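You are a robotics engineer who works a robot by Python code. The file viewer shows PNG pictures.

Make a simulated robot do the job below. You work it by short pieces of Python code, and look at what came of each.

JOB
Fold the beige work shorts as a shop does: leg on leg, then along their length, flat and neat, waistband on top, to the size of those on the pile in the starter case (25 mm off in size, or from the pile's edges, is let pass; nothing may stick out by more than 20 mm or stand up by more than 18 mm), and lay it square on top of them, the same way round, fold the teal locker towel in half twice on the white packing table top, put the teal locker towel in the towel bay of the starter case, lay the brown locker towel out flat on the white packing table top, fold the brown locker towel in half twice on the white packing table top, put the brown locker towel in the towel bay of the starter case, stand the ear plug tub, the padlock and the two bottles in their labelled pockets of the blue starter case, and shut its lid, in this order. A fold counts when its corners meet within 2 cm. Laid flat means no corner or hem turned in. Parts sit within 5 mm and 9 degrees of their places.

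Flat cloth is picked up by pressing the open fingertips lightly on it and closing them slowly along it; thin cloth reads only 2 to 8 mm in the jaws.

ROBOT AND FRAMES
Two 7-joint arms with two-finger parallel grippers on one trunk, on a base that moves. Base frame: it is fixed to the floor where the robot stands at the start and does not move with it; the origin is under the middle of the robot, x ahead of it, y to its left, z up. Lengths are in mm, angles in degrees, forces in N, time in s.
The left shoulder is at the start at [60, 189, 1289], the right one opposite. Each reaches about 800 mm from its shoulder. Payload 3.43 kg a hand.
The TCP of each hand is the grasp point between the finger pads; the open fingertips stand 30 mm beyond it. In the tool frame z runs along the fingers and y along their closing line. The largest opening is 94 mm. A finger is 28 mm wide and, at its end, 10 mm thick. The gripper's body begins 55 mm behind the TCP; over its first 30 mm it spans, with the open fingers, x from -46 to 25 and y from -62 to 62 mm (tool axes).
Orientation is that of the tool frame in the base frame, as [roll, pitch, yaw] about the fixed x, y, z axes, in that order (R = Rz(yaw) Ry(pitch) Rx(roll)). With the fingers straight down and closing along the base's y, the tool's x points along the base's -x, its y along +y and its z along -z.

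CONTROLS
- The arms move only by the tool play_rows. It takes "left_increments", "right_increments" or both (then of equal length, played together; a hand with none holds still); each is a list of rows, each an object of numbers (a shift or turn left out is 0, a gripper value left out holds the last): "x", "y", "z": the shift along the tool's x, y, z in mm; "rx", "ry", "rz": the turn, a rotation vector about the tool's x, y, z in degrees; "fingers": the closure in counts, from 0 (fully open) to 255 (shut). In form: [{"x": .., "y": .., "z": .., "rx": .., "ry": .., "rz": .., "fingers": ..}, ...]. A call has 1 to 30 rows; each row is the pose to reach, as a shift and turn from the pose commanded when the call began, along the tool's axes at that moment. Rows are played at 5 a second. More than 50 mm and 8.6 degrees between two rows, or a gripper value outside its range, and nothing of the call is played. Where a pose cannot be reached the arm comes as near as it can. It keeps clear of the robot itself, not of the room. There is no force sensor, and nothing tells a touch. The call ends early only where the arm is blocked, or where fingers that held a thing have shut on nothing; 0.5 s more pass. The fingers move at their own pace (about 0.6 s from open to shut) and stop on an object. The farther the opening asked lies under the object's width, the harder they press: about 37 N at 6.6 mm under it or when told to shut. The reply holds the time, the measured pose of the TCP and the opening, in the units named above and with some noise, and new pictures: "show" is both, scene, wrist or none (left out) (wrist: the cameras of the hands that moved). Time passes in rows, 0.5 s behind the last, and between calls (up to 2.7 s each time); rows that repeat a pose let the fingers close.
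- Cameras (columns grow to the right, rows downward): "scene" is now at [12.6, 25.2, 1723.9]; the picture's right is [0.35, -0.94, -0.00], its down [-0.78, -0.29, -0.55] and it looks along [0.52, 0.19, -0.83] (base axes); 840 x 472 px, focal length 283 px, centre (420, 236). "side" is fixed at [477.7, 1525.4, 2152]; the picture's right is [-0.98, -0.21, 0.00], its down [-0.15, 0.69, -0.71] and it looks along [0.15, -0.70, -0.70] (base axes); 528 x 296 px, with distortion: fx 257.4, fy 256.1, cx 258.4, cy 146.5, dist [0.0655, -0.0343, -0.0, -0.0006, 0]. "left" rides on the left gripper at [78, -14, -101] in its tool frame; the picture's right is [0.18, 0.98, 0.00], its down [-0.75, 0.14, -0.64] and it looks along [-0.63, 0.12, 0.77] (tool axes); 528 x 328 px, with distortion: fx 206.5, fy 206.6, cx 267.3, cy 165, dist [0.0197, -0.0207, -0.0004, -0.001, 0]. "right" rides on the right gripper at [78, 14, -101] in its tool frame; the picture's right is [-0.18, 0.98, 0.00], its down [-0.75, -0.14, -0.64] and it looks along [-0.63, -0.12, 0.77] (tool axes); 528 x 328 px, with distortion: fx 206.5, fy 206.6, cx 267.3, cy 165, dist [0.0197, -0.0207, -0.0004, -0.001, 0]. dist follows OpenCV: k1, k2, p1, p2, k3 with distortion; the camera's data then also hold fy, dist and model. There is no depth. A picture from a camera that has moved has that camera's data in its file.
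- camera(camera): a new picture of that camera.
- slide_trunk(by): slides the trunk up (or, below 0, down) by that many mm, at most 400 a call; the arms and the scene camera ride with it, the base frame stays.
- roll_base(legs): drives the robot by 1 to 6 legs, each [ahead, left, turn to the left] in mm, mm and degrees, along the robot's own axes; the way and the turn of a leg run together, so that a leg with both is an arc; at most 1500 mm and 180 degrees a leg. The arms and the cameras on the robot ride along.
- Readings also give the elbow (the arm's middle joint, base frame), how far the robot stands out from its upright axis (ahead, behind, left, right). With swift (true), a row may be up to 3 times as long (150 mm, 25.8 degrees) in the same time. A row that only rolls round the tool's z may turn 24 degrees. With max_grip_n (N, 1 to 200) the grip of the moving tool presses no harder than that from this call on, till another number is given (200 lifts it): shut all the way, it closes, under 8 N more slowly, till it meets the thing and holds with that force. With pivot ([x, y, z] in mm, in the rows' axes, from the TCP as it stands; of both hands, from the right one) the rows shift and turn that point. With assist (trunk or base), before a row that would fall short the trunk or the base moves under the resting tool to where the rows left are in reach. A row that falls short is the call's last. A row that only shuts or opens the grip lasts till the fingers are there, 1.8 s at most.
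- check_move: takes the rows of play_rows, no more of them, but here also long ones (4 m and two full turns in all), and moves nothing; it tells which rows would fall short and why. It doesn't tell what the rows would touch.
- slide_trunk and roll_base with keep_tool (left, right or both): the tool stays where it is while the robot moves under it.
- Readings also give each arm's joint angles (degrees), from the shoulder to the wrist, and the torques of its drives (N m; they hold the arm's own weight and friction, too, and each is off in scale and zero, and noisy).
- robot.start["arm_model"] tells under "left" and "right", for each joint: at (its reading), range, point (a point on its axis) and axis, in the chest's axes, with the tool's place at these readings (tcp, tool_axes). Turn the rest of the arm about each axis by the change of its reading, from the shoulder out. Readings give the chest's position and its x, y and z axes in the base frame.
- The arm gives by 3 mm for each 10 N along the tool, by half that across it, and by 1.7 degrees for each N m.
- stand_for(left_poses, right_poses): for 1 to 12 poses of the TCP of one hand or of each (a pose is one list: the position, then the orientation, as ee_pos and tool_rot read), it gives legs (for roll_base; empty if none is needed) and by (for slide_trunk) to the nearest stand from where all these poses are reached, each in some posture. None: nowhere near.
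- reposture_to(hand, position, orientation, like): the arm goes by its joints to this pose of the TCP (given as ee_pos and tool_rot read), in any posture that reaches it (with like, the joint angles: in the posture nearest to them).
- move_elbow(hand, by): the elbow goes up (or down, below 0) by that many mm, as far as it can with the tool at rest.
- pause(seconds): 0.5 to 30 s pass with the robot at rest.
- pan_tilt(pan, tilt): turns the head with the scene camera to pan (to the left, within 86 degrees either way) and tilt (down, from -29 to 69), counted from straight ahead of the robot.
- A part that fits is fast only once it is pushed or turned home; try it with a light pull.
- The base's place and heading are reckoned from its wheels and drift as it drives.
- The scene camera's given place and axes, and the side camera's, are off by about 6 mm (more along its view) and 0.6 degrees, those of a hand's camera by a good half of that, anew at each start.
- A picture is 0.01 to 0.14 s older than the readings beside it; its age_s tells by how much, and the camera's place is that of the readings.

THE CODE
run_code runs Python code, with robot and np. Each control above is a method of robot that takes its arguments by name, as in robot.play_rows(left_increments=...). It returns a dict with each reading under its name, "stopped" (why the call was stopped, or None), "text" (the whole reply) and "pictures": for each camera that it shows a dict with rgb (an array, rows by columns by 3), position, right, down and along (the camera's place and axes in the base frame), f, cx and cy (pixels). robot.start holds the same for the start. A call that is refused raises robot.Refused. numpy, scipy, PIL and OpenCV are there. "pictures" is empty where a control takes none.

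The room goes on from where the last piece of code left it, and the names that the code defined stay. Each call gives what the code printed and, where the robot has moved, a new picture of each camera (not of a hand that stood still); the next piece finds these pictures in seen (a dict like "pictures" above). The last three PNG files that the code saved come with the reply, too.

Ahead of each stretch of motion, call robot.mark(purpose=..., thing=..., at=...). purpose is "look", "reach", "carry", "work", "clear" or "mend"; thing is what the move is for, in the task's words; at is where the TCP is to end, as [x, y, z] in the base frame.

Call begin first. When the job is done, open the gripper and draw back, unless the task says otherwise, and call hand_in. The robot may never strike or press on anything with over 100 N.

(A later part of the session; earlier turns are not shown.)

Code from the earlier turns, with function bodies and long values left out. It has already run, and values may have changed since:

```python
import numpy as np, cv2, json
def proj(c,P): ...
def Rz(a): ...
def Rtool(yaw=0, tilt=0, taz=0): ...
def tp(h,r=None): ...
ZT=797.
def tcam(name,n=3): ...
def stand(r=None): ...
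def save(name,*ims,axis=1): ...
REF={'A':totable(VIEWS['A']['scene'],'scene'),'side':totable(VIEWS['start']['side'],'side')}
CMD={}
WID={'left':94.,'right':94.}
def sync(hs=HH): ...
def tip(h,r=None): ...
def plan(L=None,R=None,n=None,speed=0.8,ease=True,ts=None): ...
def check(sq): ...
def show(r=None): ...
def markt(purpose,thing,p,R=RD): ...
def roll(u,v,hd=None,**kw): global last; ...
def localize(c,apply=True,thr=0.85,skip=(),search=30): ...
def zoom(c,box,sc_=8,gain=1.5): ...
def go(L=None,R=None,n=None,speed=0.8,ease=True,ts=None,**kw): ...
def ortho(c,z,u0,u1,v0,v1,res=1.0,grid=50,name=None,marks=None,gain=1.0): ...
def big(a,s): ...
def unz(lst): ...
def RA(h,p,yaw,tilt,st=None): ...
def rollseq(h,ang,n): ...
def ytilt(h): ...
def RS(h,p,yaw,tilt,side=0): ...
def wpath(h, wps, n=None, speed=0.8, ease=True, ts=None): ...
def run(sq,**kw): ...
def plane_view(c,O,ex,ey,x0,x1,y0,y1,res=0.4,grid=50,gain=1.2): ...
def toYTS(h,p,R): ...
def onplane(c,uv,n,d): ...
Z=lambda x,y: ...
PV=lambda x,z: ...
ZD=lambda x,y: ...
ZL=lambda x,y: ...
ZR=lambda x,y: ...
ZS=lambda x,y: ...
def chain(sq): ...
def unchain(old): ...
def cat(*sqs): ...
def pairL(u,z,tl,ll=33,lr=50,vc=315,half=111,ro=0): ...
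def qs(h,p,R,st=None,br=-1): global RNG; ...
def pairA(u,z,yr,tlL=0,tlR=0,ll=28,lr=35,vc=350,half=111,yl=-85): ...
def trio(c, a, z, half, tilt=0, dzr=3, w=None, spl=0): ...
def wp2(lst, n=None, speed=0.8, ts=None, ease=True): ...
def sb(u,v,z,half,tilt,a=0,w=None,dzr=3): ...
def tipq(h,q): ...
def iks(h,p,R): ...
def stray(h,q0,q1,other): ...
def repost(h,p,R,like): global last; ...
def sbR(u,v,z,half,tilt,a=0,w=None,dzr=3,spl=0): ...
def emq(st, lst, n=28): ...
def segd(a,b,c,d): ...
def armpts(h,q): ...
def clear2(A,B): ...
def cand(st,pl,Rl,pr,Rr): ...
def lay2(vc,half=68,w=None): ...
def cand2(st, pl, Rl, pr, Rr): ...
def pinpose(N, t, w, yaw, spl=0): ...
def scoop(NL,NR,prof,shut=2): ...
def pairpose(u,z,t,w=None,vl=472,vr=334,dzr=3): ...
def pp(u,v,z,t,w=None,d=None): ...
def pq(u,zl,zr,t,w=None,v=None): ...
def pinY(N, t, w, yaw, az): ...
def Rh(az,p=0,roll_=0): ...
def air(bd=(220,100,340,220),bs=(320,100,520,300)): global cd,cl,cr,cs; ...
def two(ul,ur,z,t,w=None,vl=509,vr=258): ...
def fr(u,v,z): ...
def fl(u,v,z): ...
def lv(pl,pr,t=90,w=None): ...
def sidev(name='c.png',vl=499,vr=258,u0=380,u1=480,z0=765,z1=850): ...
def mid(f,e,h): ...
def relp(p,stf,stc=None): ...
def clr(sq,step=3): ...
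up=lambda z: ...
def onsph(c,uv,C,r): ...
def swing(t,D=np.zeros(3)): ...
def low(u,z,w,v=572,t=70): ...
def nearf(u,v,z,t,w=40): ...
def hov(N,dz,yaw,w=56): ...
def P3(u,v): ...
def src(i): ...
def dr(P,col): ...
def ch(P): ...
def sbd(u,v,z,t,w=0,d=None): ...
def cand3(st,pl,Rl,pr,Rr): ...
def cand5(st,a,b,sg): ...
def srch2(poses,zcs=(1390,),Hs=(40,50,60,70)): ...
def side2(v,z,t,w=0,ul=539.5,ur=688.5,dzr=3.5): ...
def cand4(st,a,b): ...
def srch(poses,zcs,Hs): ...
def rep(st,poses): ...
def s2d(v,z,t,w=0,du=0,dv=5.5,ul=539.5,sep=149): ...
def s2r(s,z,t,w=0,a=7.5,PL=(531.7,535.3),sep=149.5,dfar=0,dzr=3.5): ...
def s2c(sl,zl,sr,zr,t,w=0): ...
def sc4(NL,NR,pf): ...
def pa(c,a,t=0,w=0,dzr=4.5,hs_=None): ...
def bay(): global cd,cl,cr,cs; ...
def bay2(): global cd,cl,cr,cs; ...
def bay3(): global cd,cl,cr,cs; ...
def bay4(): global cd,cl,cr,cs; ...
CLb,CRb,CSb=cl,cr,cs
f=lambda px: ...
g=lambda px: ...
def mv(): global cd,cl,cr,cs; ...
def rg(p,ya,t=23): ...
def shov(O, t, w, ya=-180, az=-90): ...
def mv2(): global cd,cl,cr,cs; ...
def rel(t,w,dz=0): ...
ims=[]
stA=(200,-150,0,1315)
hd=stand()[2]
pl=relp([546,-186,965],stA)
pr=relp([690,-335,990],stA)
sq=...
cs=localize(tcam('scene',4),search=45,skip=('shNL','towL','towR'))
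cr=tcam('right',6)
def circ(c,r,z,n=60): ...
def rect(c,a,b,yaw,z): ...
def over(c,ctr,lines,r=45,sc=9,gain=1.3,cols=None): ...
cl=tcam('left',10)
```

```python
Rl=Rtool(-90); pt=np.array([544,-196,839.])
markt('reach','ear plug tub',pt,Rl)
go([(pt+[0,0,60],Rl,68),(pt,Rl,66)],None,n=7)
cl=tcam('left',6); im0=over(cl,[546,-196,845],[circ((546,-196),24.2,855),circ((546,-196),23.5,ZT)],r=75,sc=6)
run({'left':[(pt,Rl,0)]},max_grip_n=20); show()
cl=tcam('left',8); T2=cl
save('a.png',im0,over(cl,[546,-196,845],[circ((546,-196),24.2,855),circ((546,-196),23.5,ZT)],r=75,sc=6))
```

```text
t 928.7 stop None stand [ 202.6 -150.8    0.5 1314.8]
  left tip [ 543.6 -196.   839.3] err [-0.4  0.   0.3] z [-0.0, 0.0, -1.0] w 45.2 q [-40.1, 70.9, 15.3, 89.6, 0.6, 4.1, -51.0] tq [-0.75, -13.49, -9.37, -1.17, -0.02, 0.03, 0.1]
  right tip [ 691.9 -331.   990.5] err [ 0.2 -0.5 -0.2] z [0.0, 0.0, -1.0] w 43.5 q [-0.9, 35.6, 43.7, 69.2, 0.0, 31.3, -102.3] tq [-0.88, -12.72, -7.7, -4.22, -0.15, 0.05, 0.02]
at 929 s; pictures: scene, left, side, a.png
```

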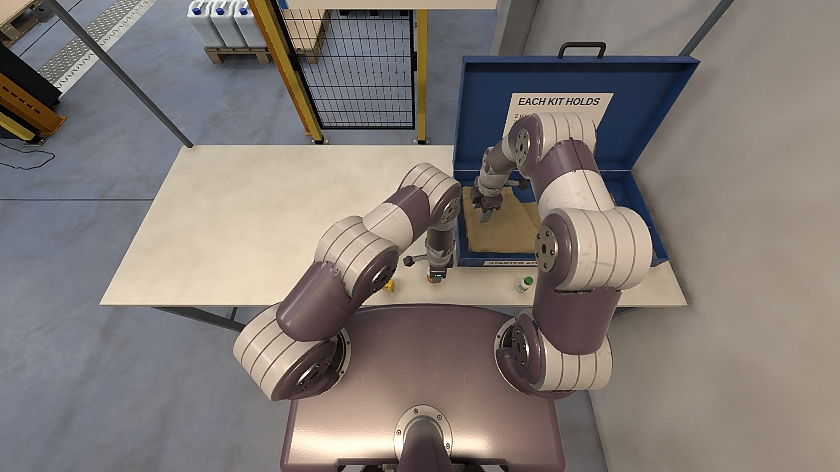

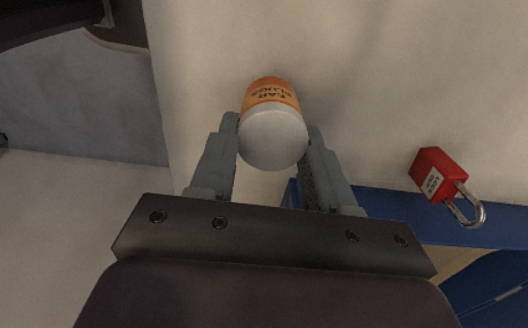

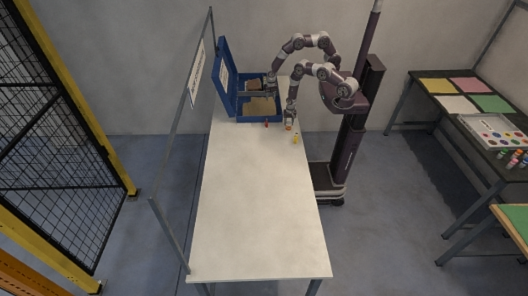

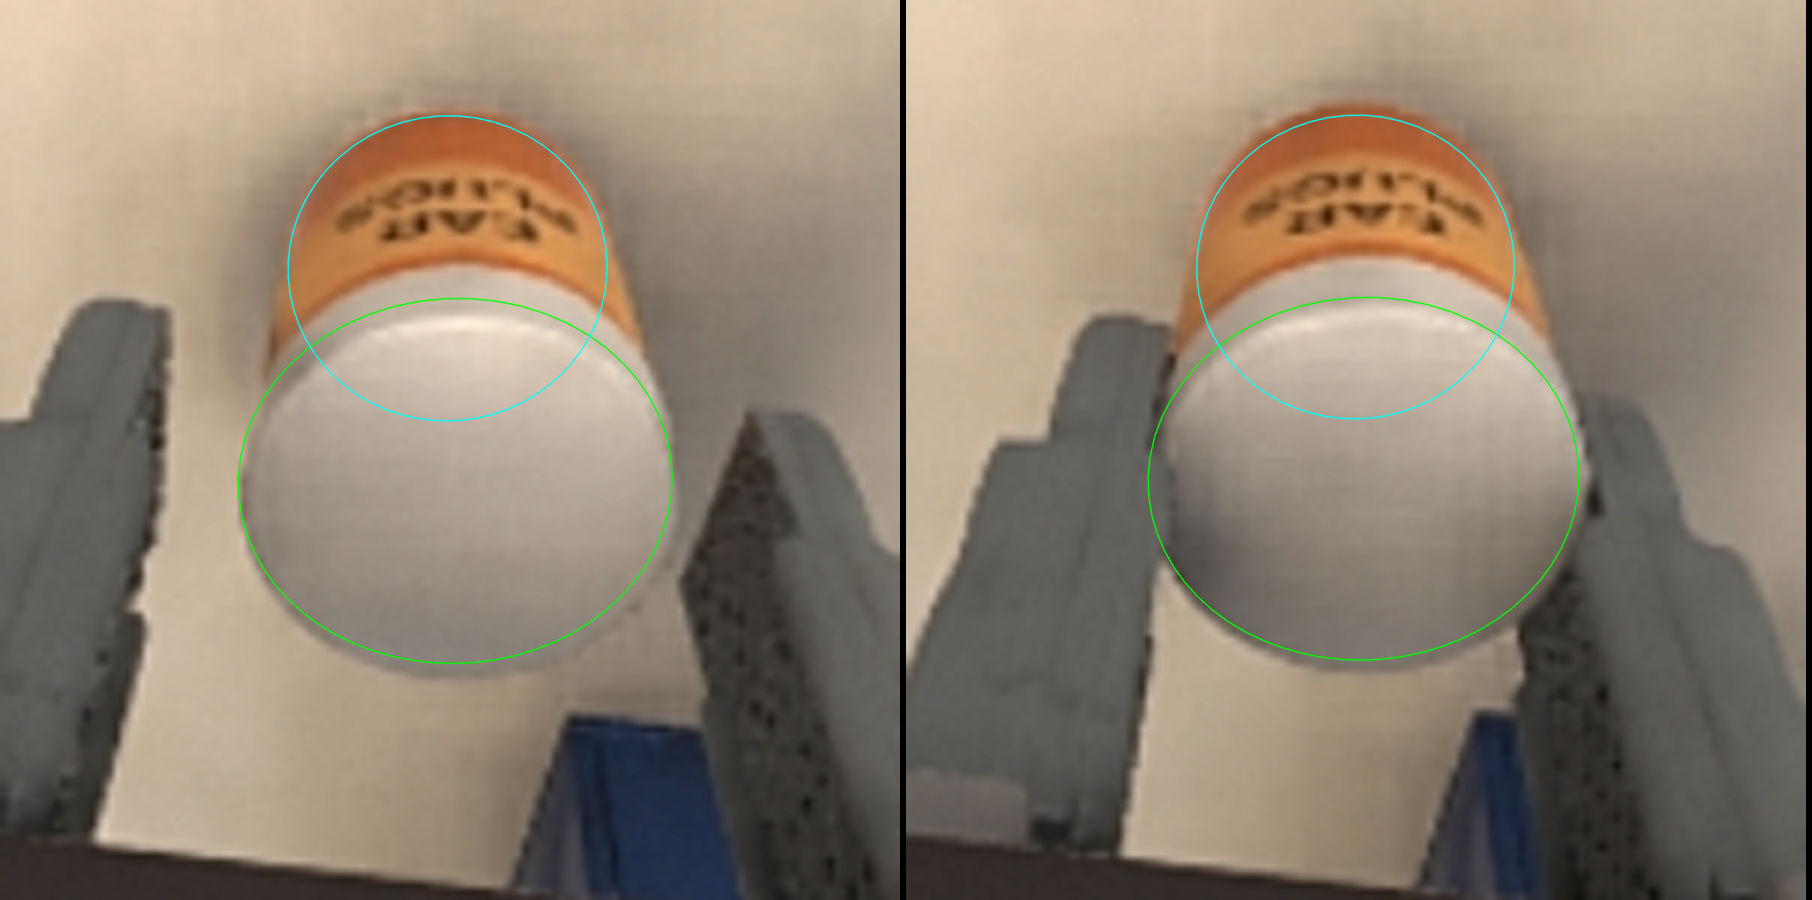

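```python
print('tub in hand, before lift: tip',tip('left'))
TUBoff=np.array([546.3,-195.2,ZT])-tip('left')
Rk=Rtool(103); pk=np.array([724,-227,838.])
markt('reach','padlock',pk,Rk)
sq=plan([(pt+[0,2,50],Rl,0),((562,-120,950),Rl,0),((575,-30,965),Rl,0)],[((700,-318,988),Rk,44),((718,-262,965),Rk,44),(pk+[0,0,92],Rk,44)],n=11)
print(clr(sq,2)); run(sq); show()
cr=tcam('right',10); K1=cr; print(cr['position'])
save('a.png',ortho(cr,ZT,680,770,-270,-180,0.13,10,gain=1.3),ortho(cr,843,680,770,-270,-180,0.13,10,gain=1.3))
save('b.png',ortho(T2,ZT,680,770,-270,-180,0.13,10,gain=1.3),ortho(T2,843,680,770,-270,-180,0.13,10,gain=1.3))
```

```text
tub in hand, before lift: tip [ 543.6 -196.   839.3]
[(179, 6, 34), (168, 7, 35), (182, 6, 35), (200, 4, 37), (222, 4, 38), (231, 4, 36)]
t 932.0 stop None stand [ 202.6 -150.8    0.5 1314.7]
  left tip [574.6 -30.6 965.3] err [-0.4 -0.6  0.3] z [-0.0, -0.0, -1.0] w 45.2 q [-12.7, 43.5, 20.3, 112.5, 3.4, 3.7, -81.2] tq [-0.86, -11.15, -8.69, -0.69, 0.07, 0.09, -0.03]
  right tip [ 724.3 -226.2  930.1] err [0.3 0.8 0.1] z [0.0, 0.0, -1.0] w 43.5 q [-13.4, 54.9, 36.4, 53.7, 0.3, 34.9, -89.4] tq [-1.29, -15.71, -7.75, -4.06, -0.2, 0.1, -0.06]
[ 726.4 -305.  1060.1]
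at 932 s; pictures: scene, right, left, side, a.png, b.png
```

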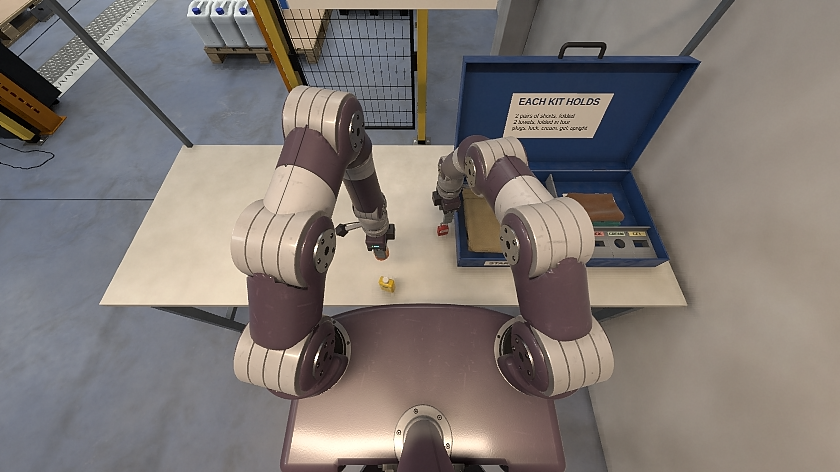

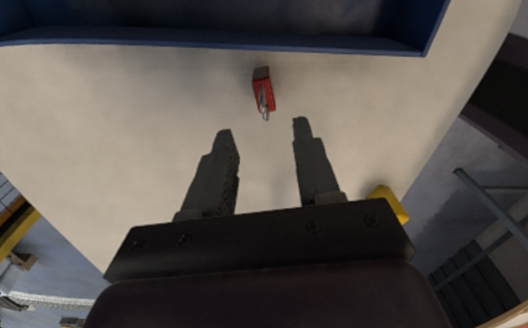

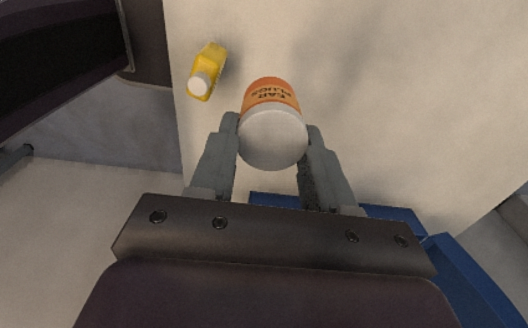

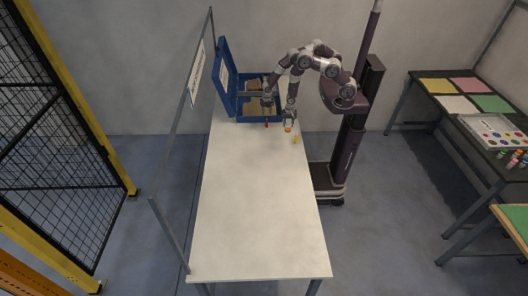

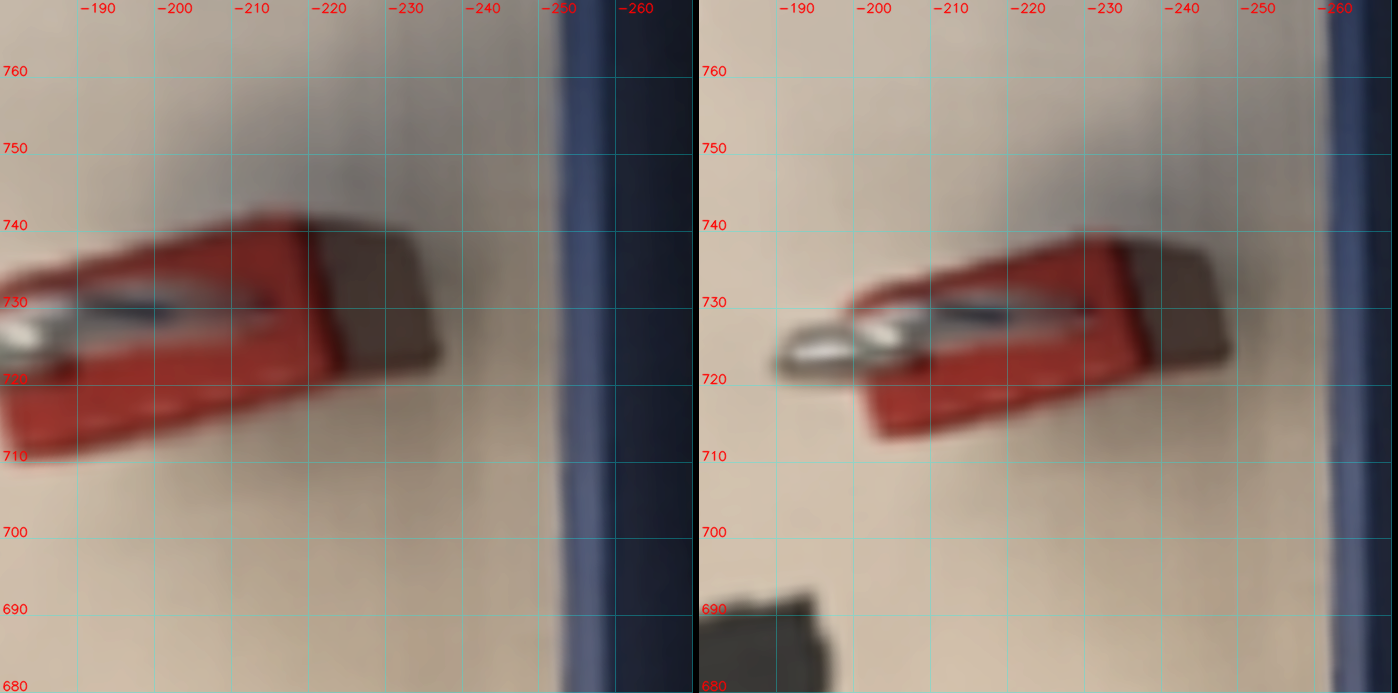

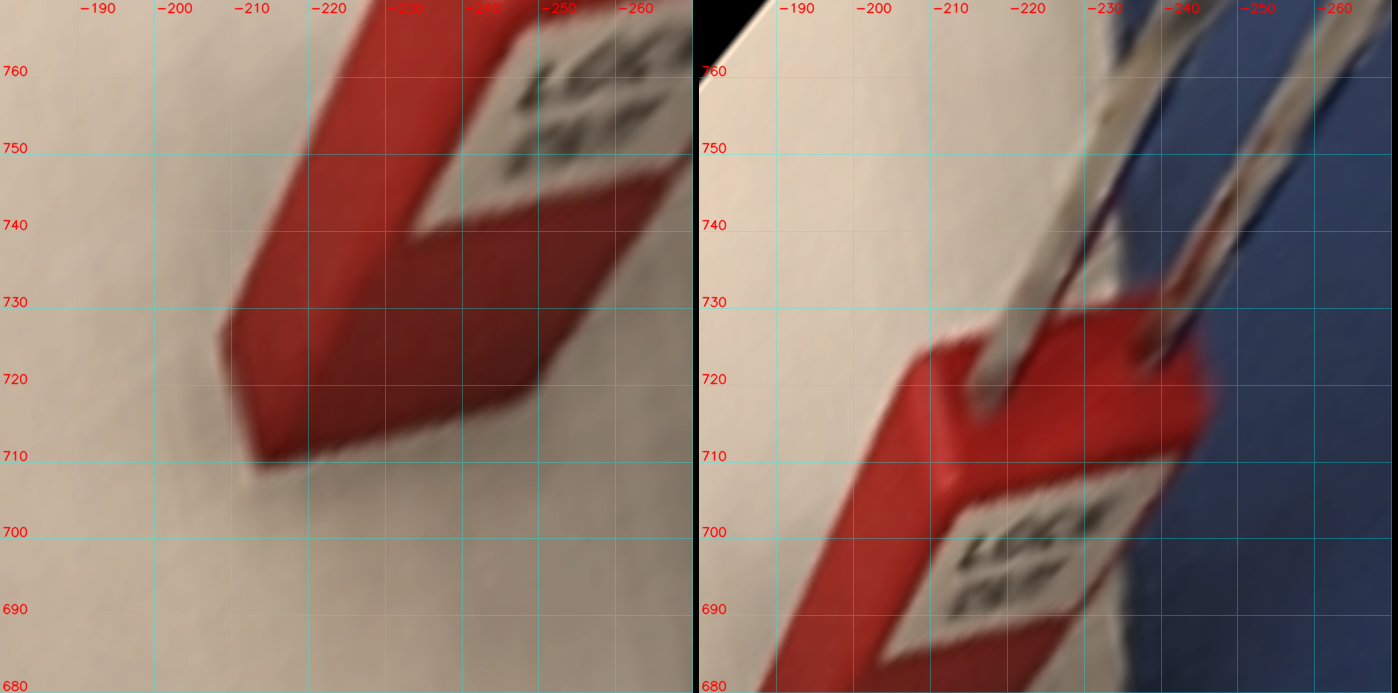

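```python
Rk=Rtool(104.3); pk=np.array([723.5,-219.2,835.5])
markt('reach','padlock',pk,Rk)
go(None,[(pk+[0,0,62],Rk,38),(pk,Rk,36)],n=7)
def lockl(c,yaw,z0,h=44.5): return [rect(np.array(c,float),18.2,37.2,yaw,z0+h),rect(np.array(c,float),18.2,37.2,yaw,z0)]
cr=tcam('right',6); im0=over(cr,[726,-218,835],lockl((726.4,-218.4),14.3,ZT+2),r=65,sc=7)
run({'right':[(pk,Rk,0)]},max_grip_n=30); show()
cr=tcam('right',8); K2=cr
save('a.png',im0,over(cr,[726,-218,835],lockl((726.4,-218.4),14.3,ZT+2),r=65,sc=7))
```

```text
t 935.5 stop None stand [ 202.6 -150.8    0.5 1314.7]
  left tip [574.6 -30.6 965.3] err [-0.4 -0.6  0.3] z [-0.0, -0.0, -1.0] w 45.2 q [-12.7, 43.5, 20.4, 112.5, 3.5, 3.7, -81.3] tq [-0.74, -11.87, -9.01, -0.47, 0.0, 0.01, 0.09]
  right tip [ 723.9 -219.5  835.1] err [ 0.4 -0.3 -0.4] z [-0.0, 0.0, -1.0] w 19.0 q [-14.3, 75.2, 30.7, 40.9, 0.1, 33.2, -89.4] tq [-1.46, -15.21, -7.12, -3.95, -0.18, 0.12, 0.05]
at 936 s; pictures: scene, right, side, a.png
```

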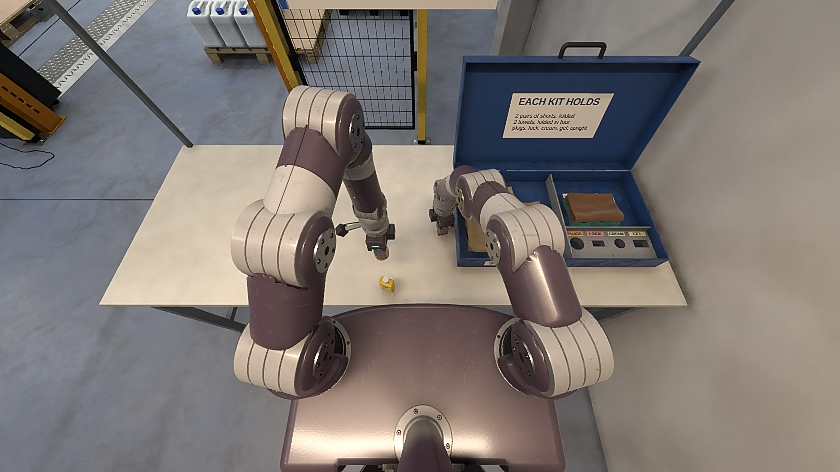

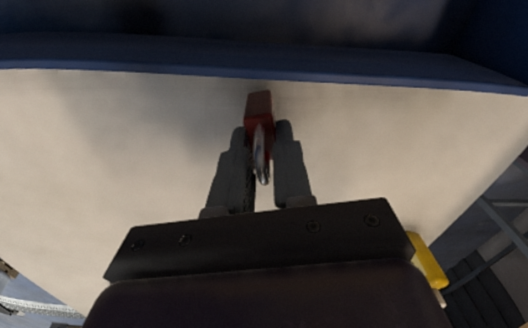

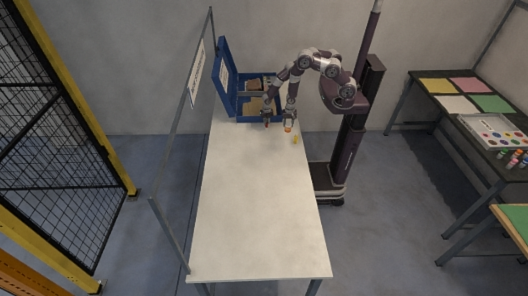

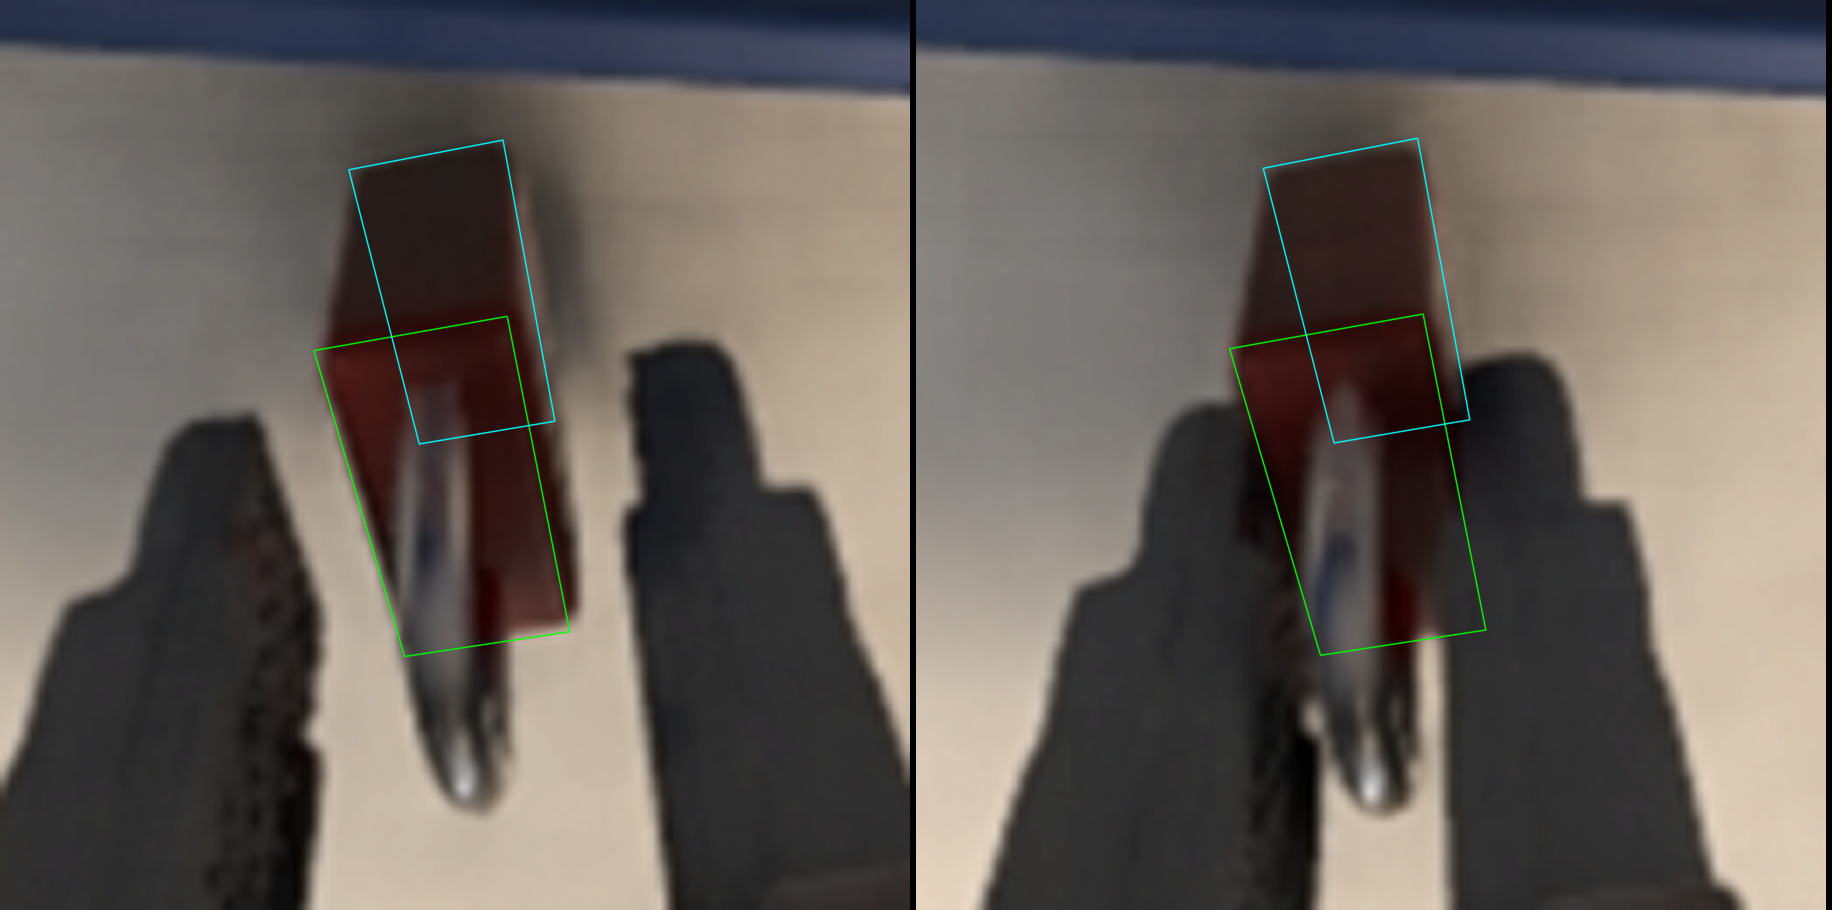

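```python
LOCKoff=tp('right')[1].T@(np.array([726.1,-218.4,799])-tip('right')); print(LOCKoff)
stB=(282,-690,0,1315); hd=stand()[2]
pl=relp([662,-680,950],stB); pr=relp([664,-880,965],stB)
markt('carry','ear plug tub',(660,-701,846),Rl)
sq=plan([(CMD['left'][0],Rl,0),(tip('left')+[1,-10,0],Rl,0),(pl+[0,0,8],Rtool(-90+hd),0)],[(pk+[0,0,45],Rk,0),((712,-228,945),Rtool(100),0),(pr,Rtool(90+hd),0)],n=13,ts=[0.25,0.55,1])
print(clr(sq,2),check(sq)[:150]); run(sq)
roll(*stB[:3]); cs=localize(tcam('scene',4),search=45,skip=('shNL','towL','towR')); sync(); WID['left']=WID['right']=0; show()
cl=tcam('left',8); cr=tcam('right',8)
save('a.png',big(cl['rgb'],1.7),big(cr['rgb'],1.7))
save('b.png',ortho(cl,838,600,730,-820,-640,0.2,10,gain=1.6),ortho(cr,840,600,730,-980,-800,0.2,10,gain=1.4))
```

```text
[-0.5 -2.5 36.1]
[(220, 4, 33), (221, 4, 33), (222, 5, 34), (217, 6, 31), (205, 7, 20), (199, 11, 11), (200, 13, 7)] every row is in reach
fix deg -0.11 [ 0.2 12.5] [('tabBL 0.92', [0.2, 0.7]), ('pkCream 0.96', [-0.2, -0.7])]
t 942.9 stop None stand [ 285.5 -689.1   -0.1 1314.7]
  left tip [ 662.8 -680.9  958.2] err [0. 0. 0.] z [0.0, 0.0, -1.0] w 45.2 q [-29.3, 49.0, 16.6, 103.3, -0.4, 10.9, -60.4] tq [-0.42, -12.95, -9.96, -1.3, -0.05, 0.05, 0.12]
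  right tip [ 665.9 -880.7  964.4] err [0. 0. 0.] z [0.0, -0.0, -1.0] w 19.0 q [0.0, 23.6, 55.5, 87.9, -0.5, 12.8, -89.5] tq [-0.48, -10.8, -6.4, -2.55, -0.07, 0.07, -0.03]
at 943 s; pictures: scene, right, left, side, a.png, b.png
```

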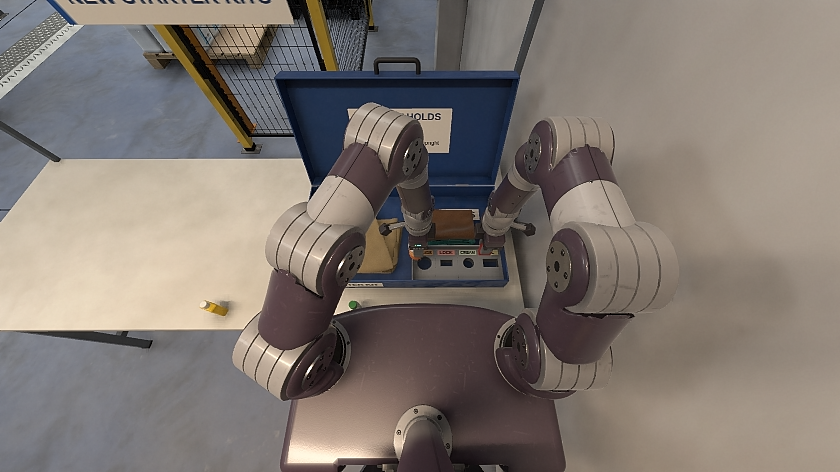

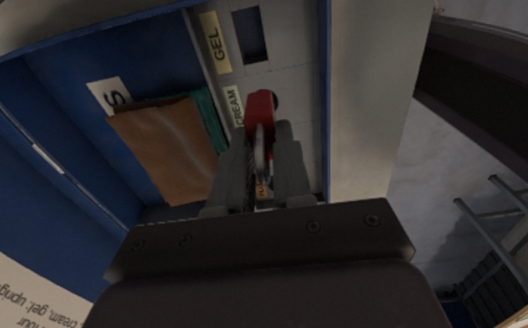

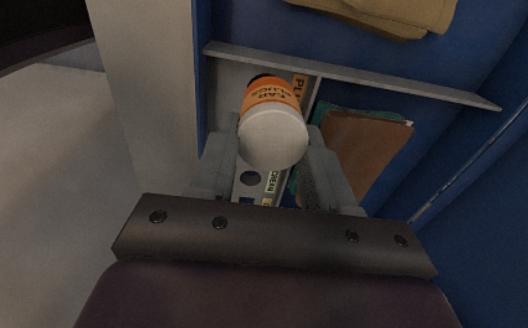

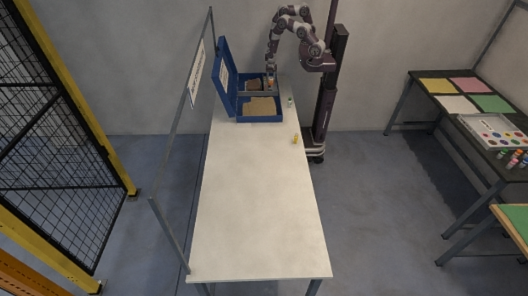

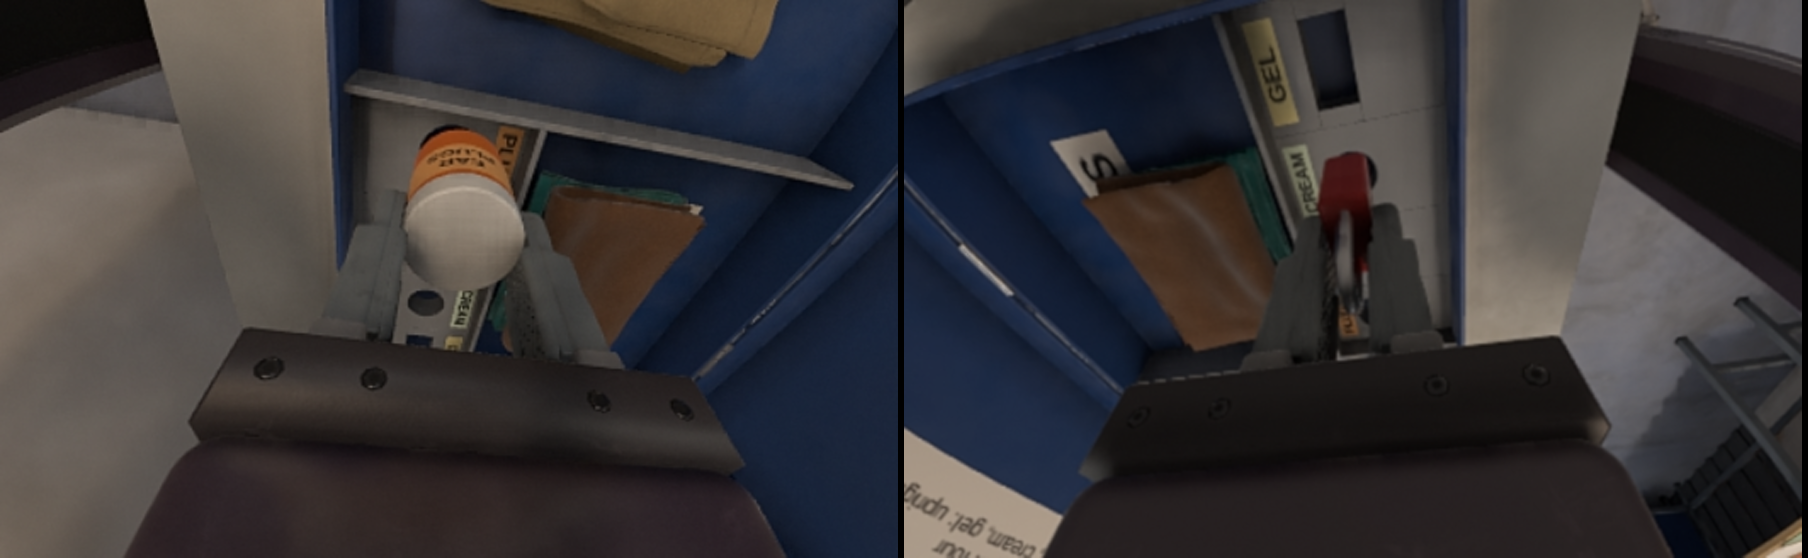

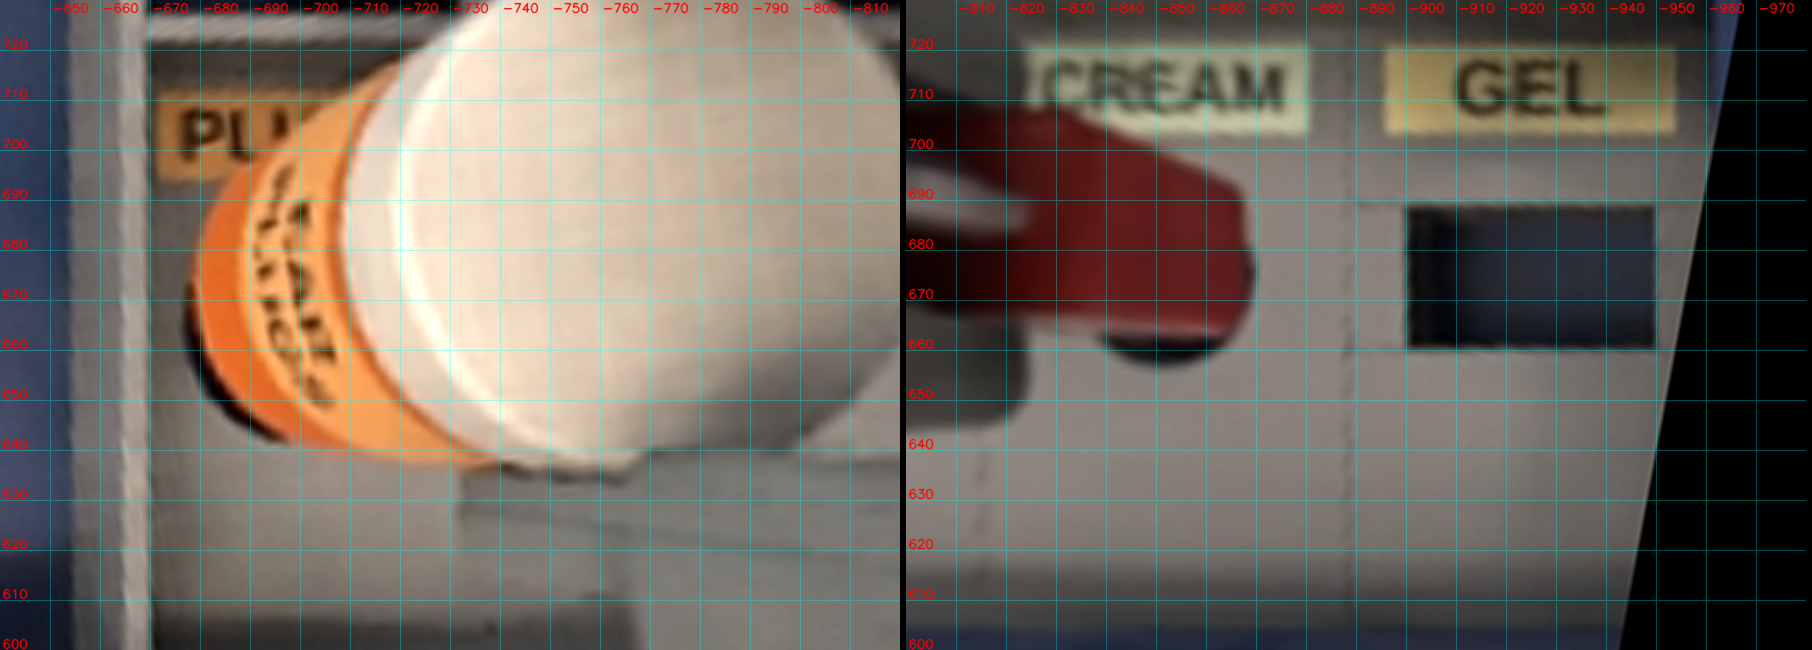

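```python
save('a.png',ortho(CLb,838,620,730,-965,-660,0.2,10,gain=1.8),ortho(CRb,840,620,730,-965,-660,0.2,10,gain=1.5),axis=0)
cs=tcam('scene',10)
save('b.png',ortho(cs,838,620,730,-965,-660,0.2,10,gain=1.4),ortho(cl,838,620,730,-965,-660,0.2,10,gain=1.8),axis=0)
print(CLb['position'],CRb['position'],cl['position'],cr['position'],cs['position'])
```

```text
[ 788.3 -649.2 1047.9] [ 798.4 -951.4 1049.3] [ 647.8 -604.4 1090.5] [ 649.8 -957.8 1095. ] [ 297.9 -690.1 1734.9]
at 943 s; pictures: a.png, b.png
```

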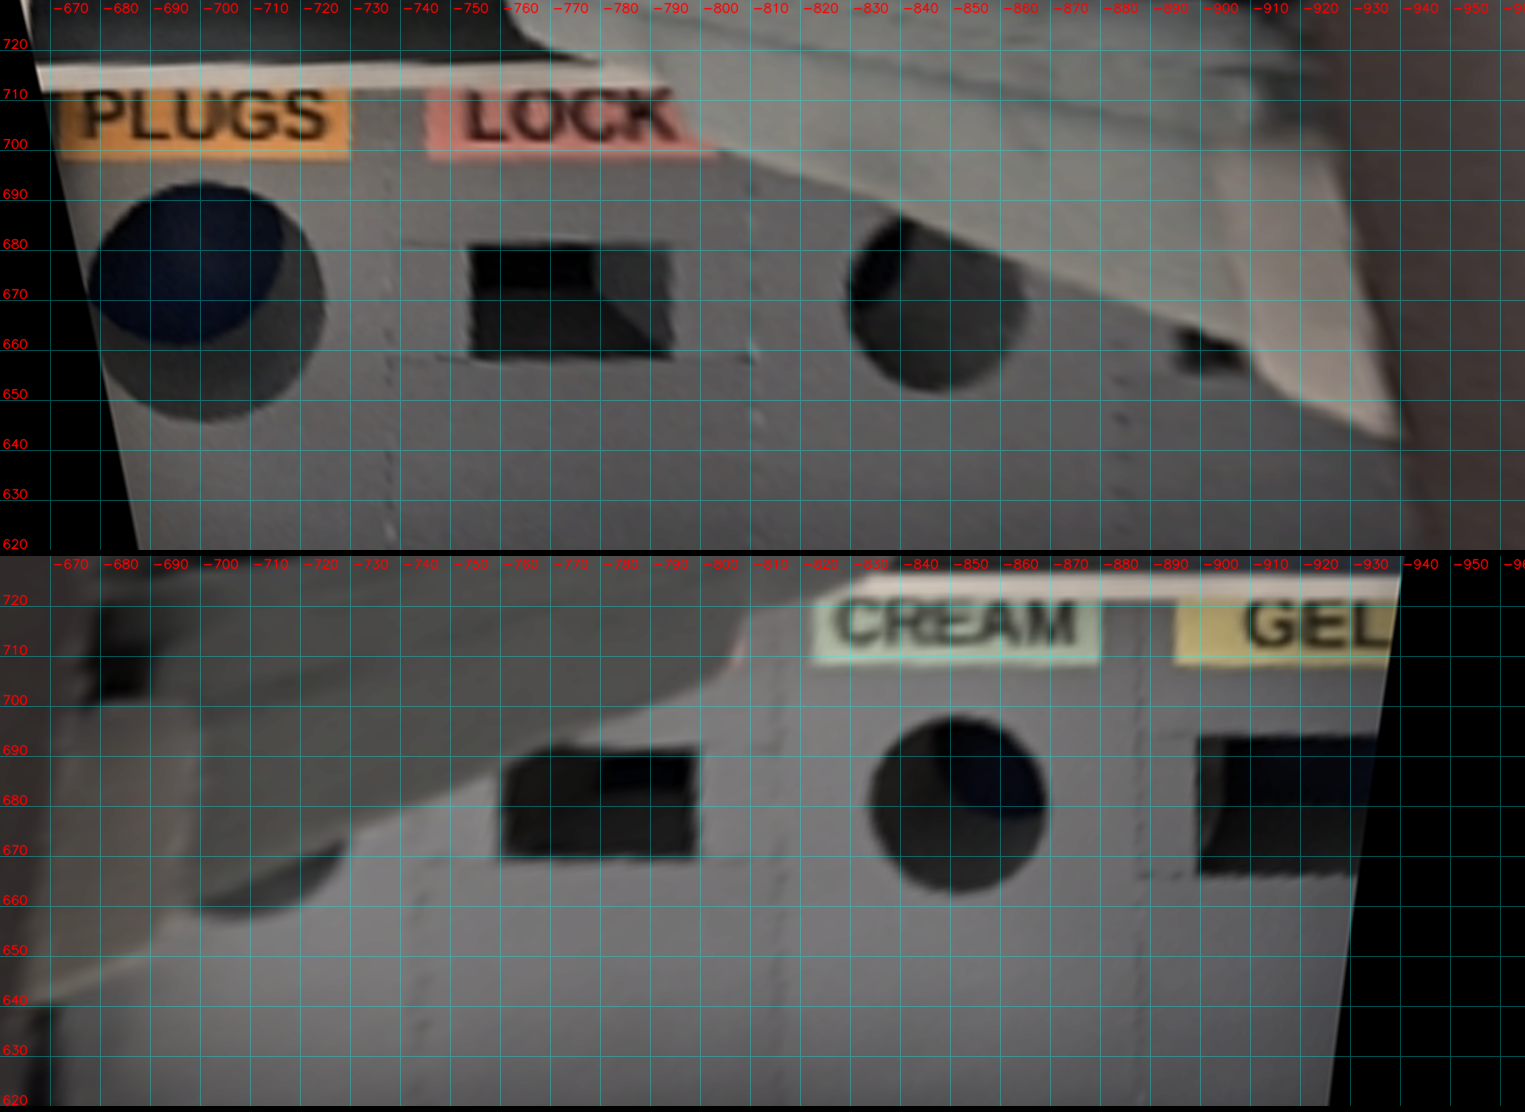

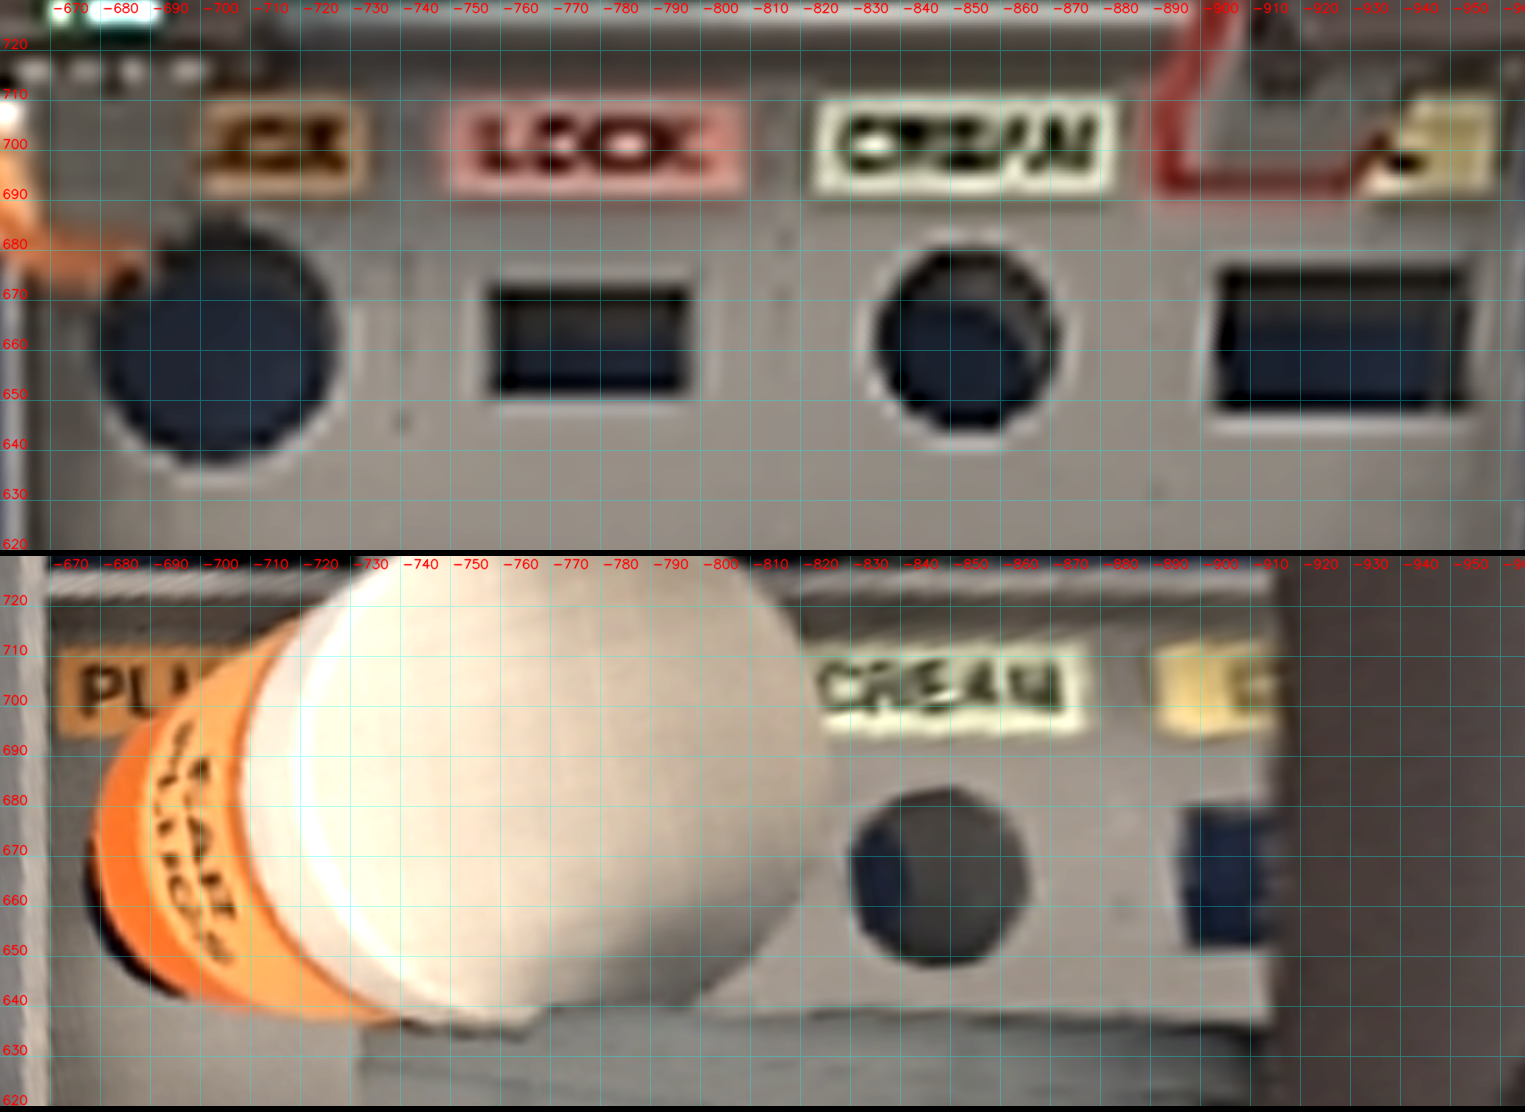

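```python
Rl=Rtool(-90); pP=np.array([663.5,-703.7,882.])
markt('carry','ear plug tub',(663.5,-703.7,846),Rl)
sq=plan([(pP+[0,3,40],Rl,0),(pP,Rl,0)],None,n=7); t_=dict(sq); t_['right']=[(CMD['right'][0],CMD['right'][1],0)]*7; print(clr(t_,3))
run(sq); show()
cl=tcam('left',12); T3=cl; tb=tip('left')+TUBoff
save('a.png',over(cl,[666,-700,845],[circ((666.2,-702.9),24.5,833),circ(tb,23,tb[2])],r=48,sc=10,gain=1.7),over(cl,[666,-700,845],[],r=48,sc=9,gain=1.9))
save('b.png',ortho(cl,833,625,720,-740,-660,0.1,10,gain=1.9)); print(cl['position'])
```

```text
[(182, 11, 14), (177, 9, 14), (177, 8, 14)]
t 944.7 stop None stand [ 285.5 -689.    -0.1 1314.7]
  left tip [ 663.3 -703.6  882.3] err [-0.2  0.1  0.3] z [0.0, 0.0, -1.0] w 45.2 q [-32.3, 62.7, 17.4, 91.6, -0.7, 8.2, -57.1] tq [-0.16, -13.76, -9.33, -0.67, 0.02, -0.06, -0.04]
  right tip [ 665.7 -880.2  964.6] err [-0.2  0.5  0.2] z [0.0, -0.0, -1.0] w 19.0 q [0.0, 23.6, 55.5, 88.0, -0.5, 12.7, -89.4] tq [-0.49, -10.42, -6.61, -3.09, -0.11, -0.02, -0.01]
[ 648.2 -626.8 1014.9]
at 945 s; pictures: scene, left, side, a.png, b.png
```

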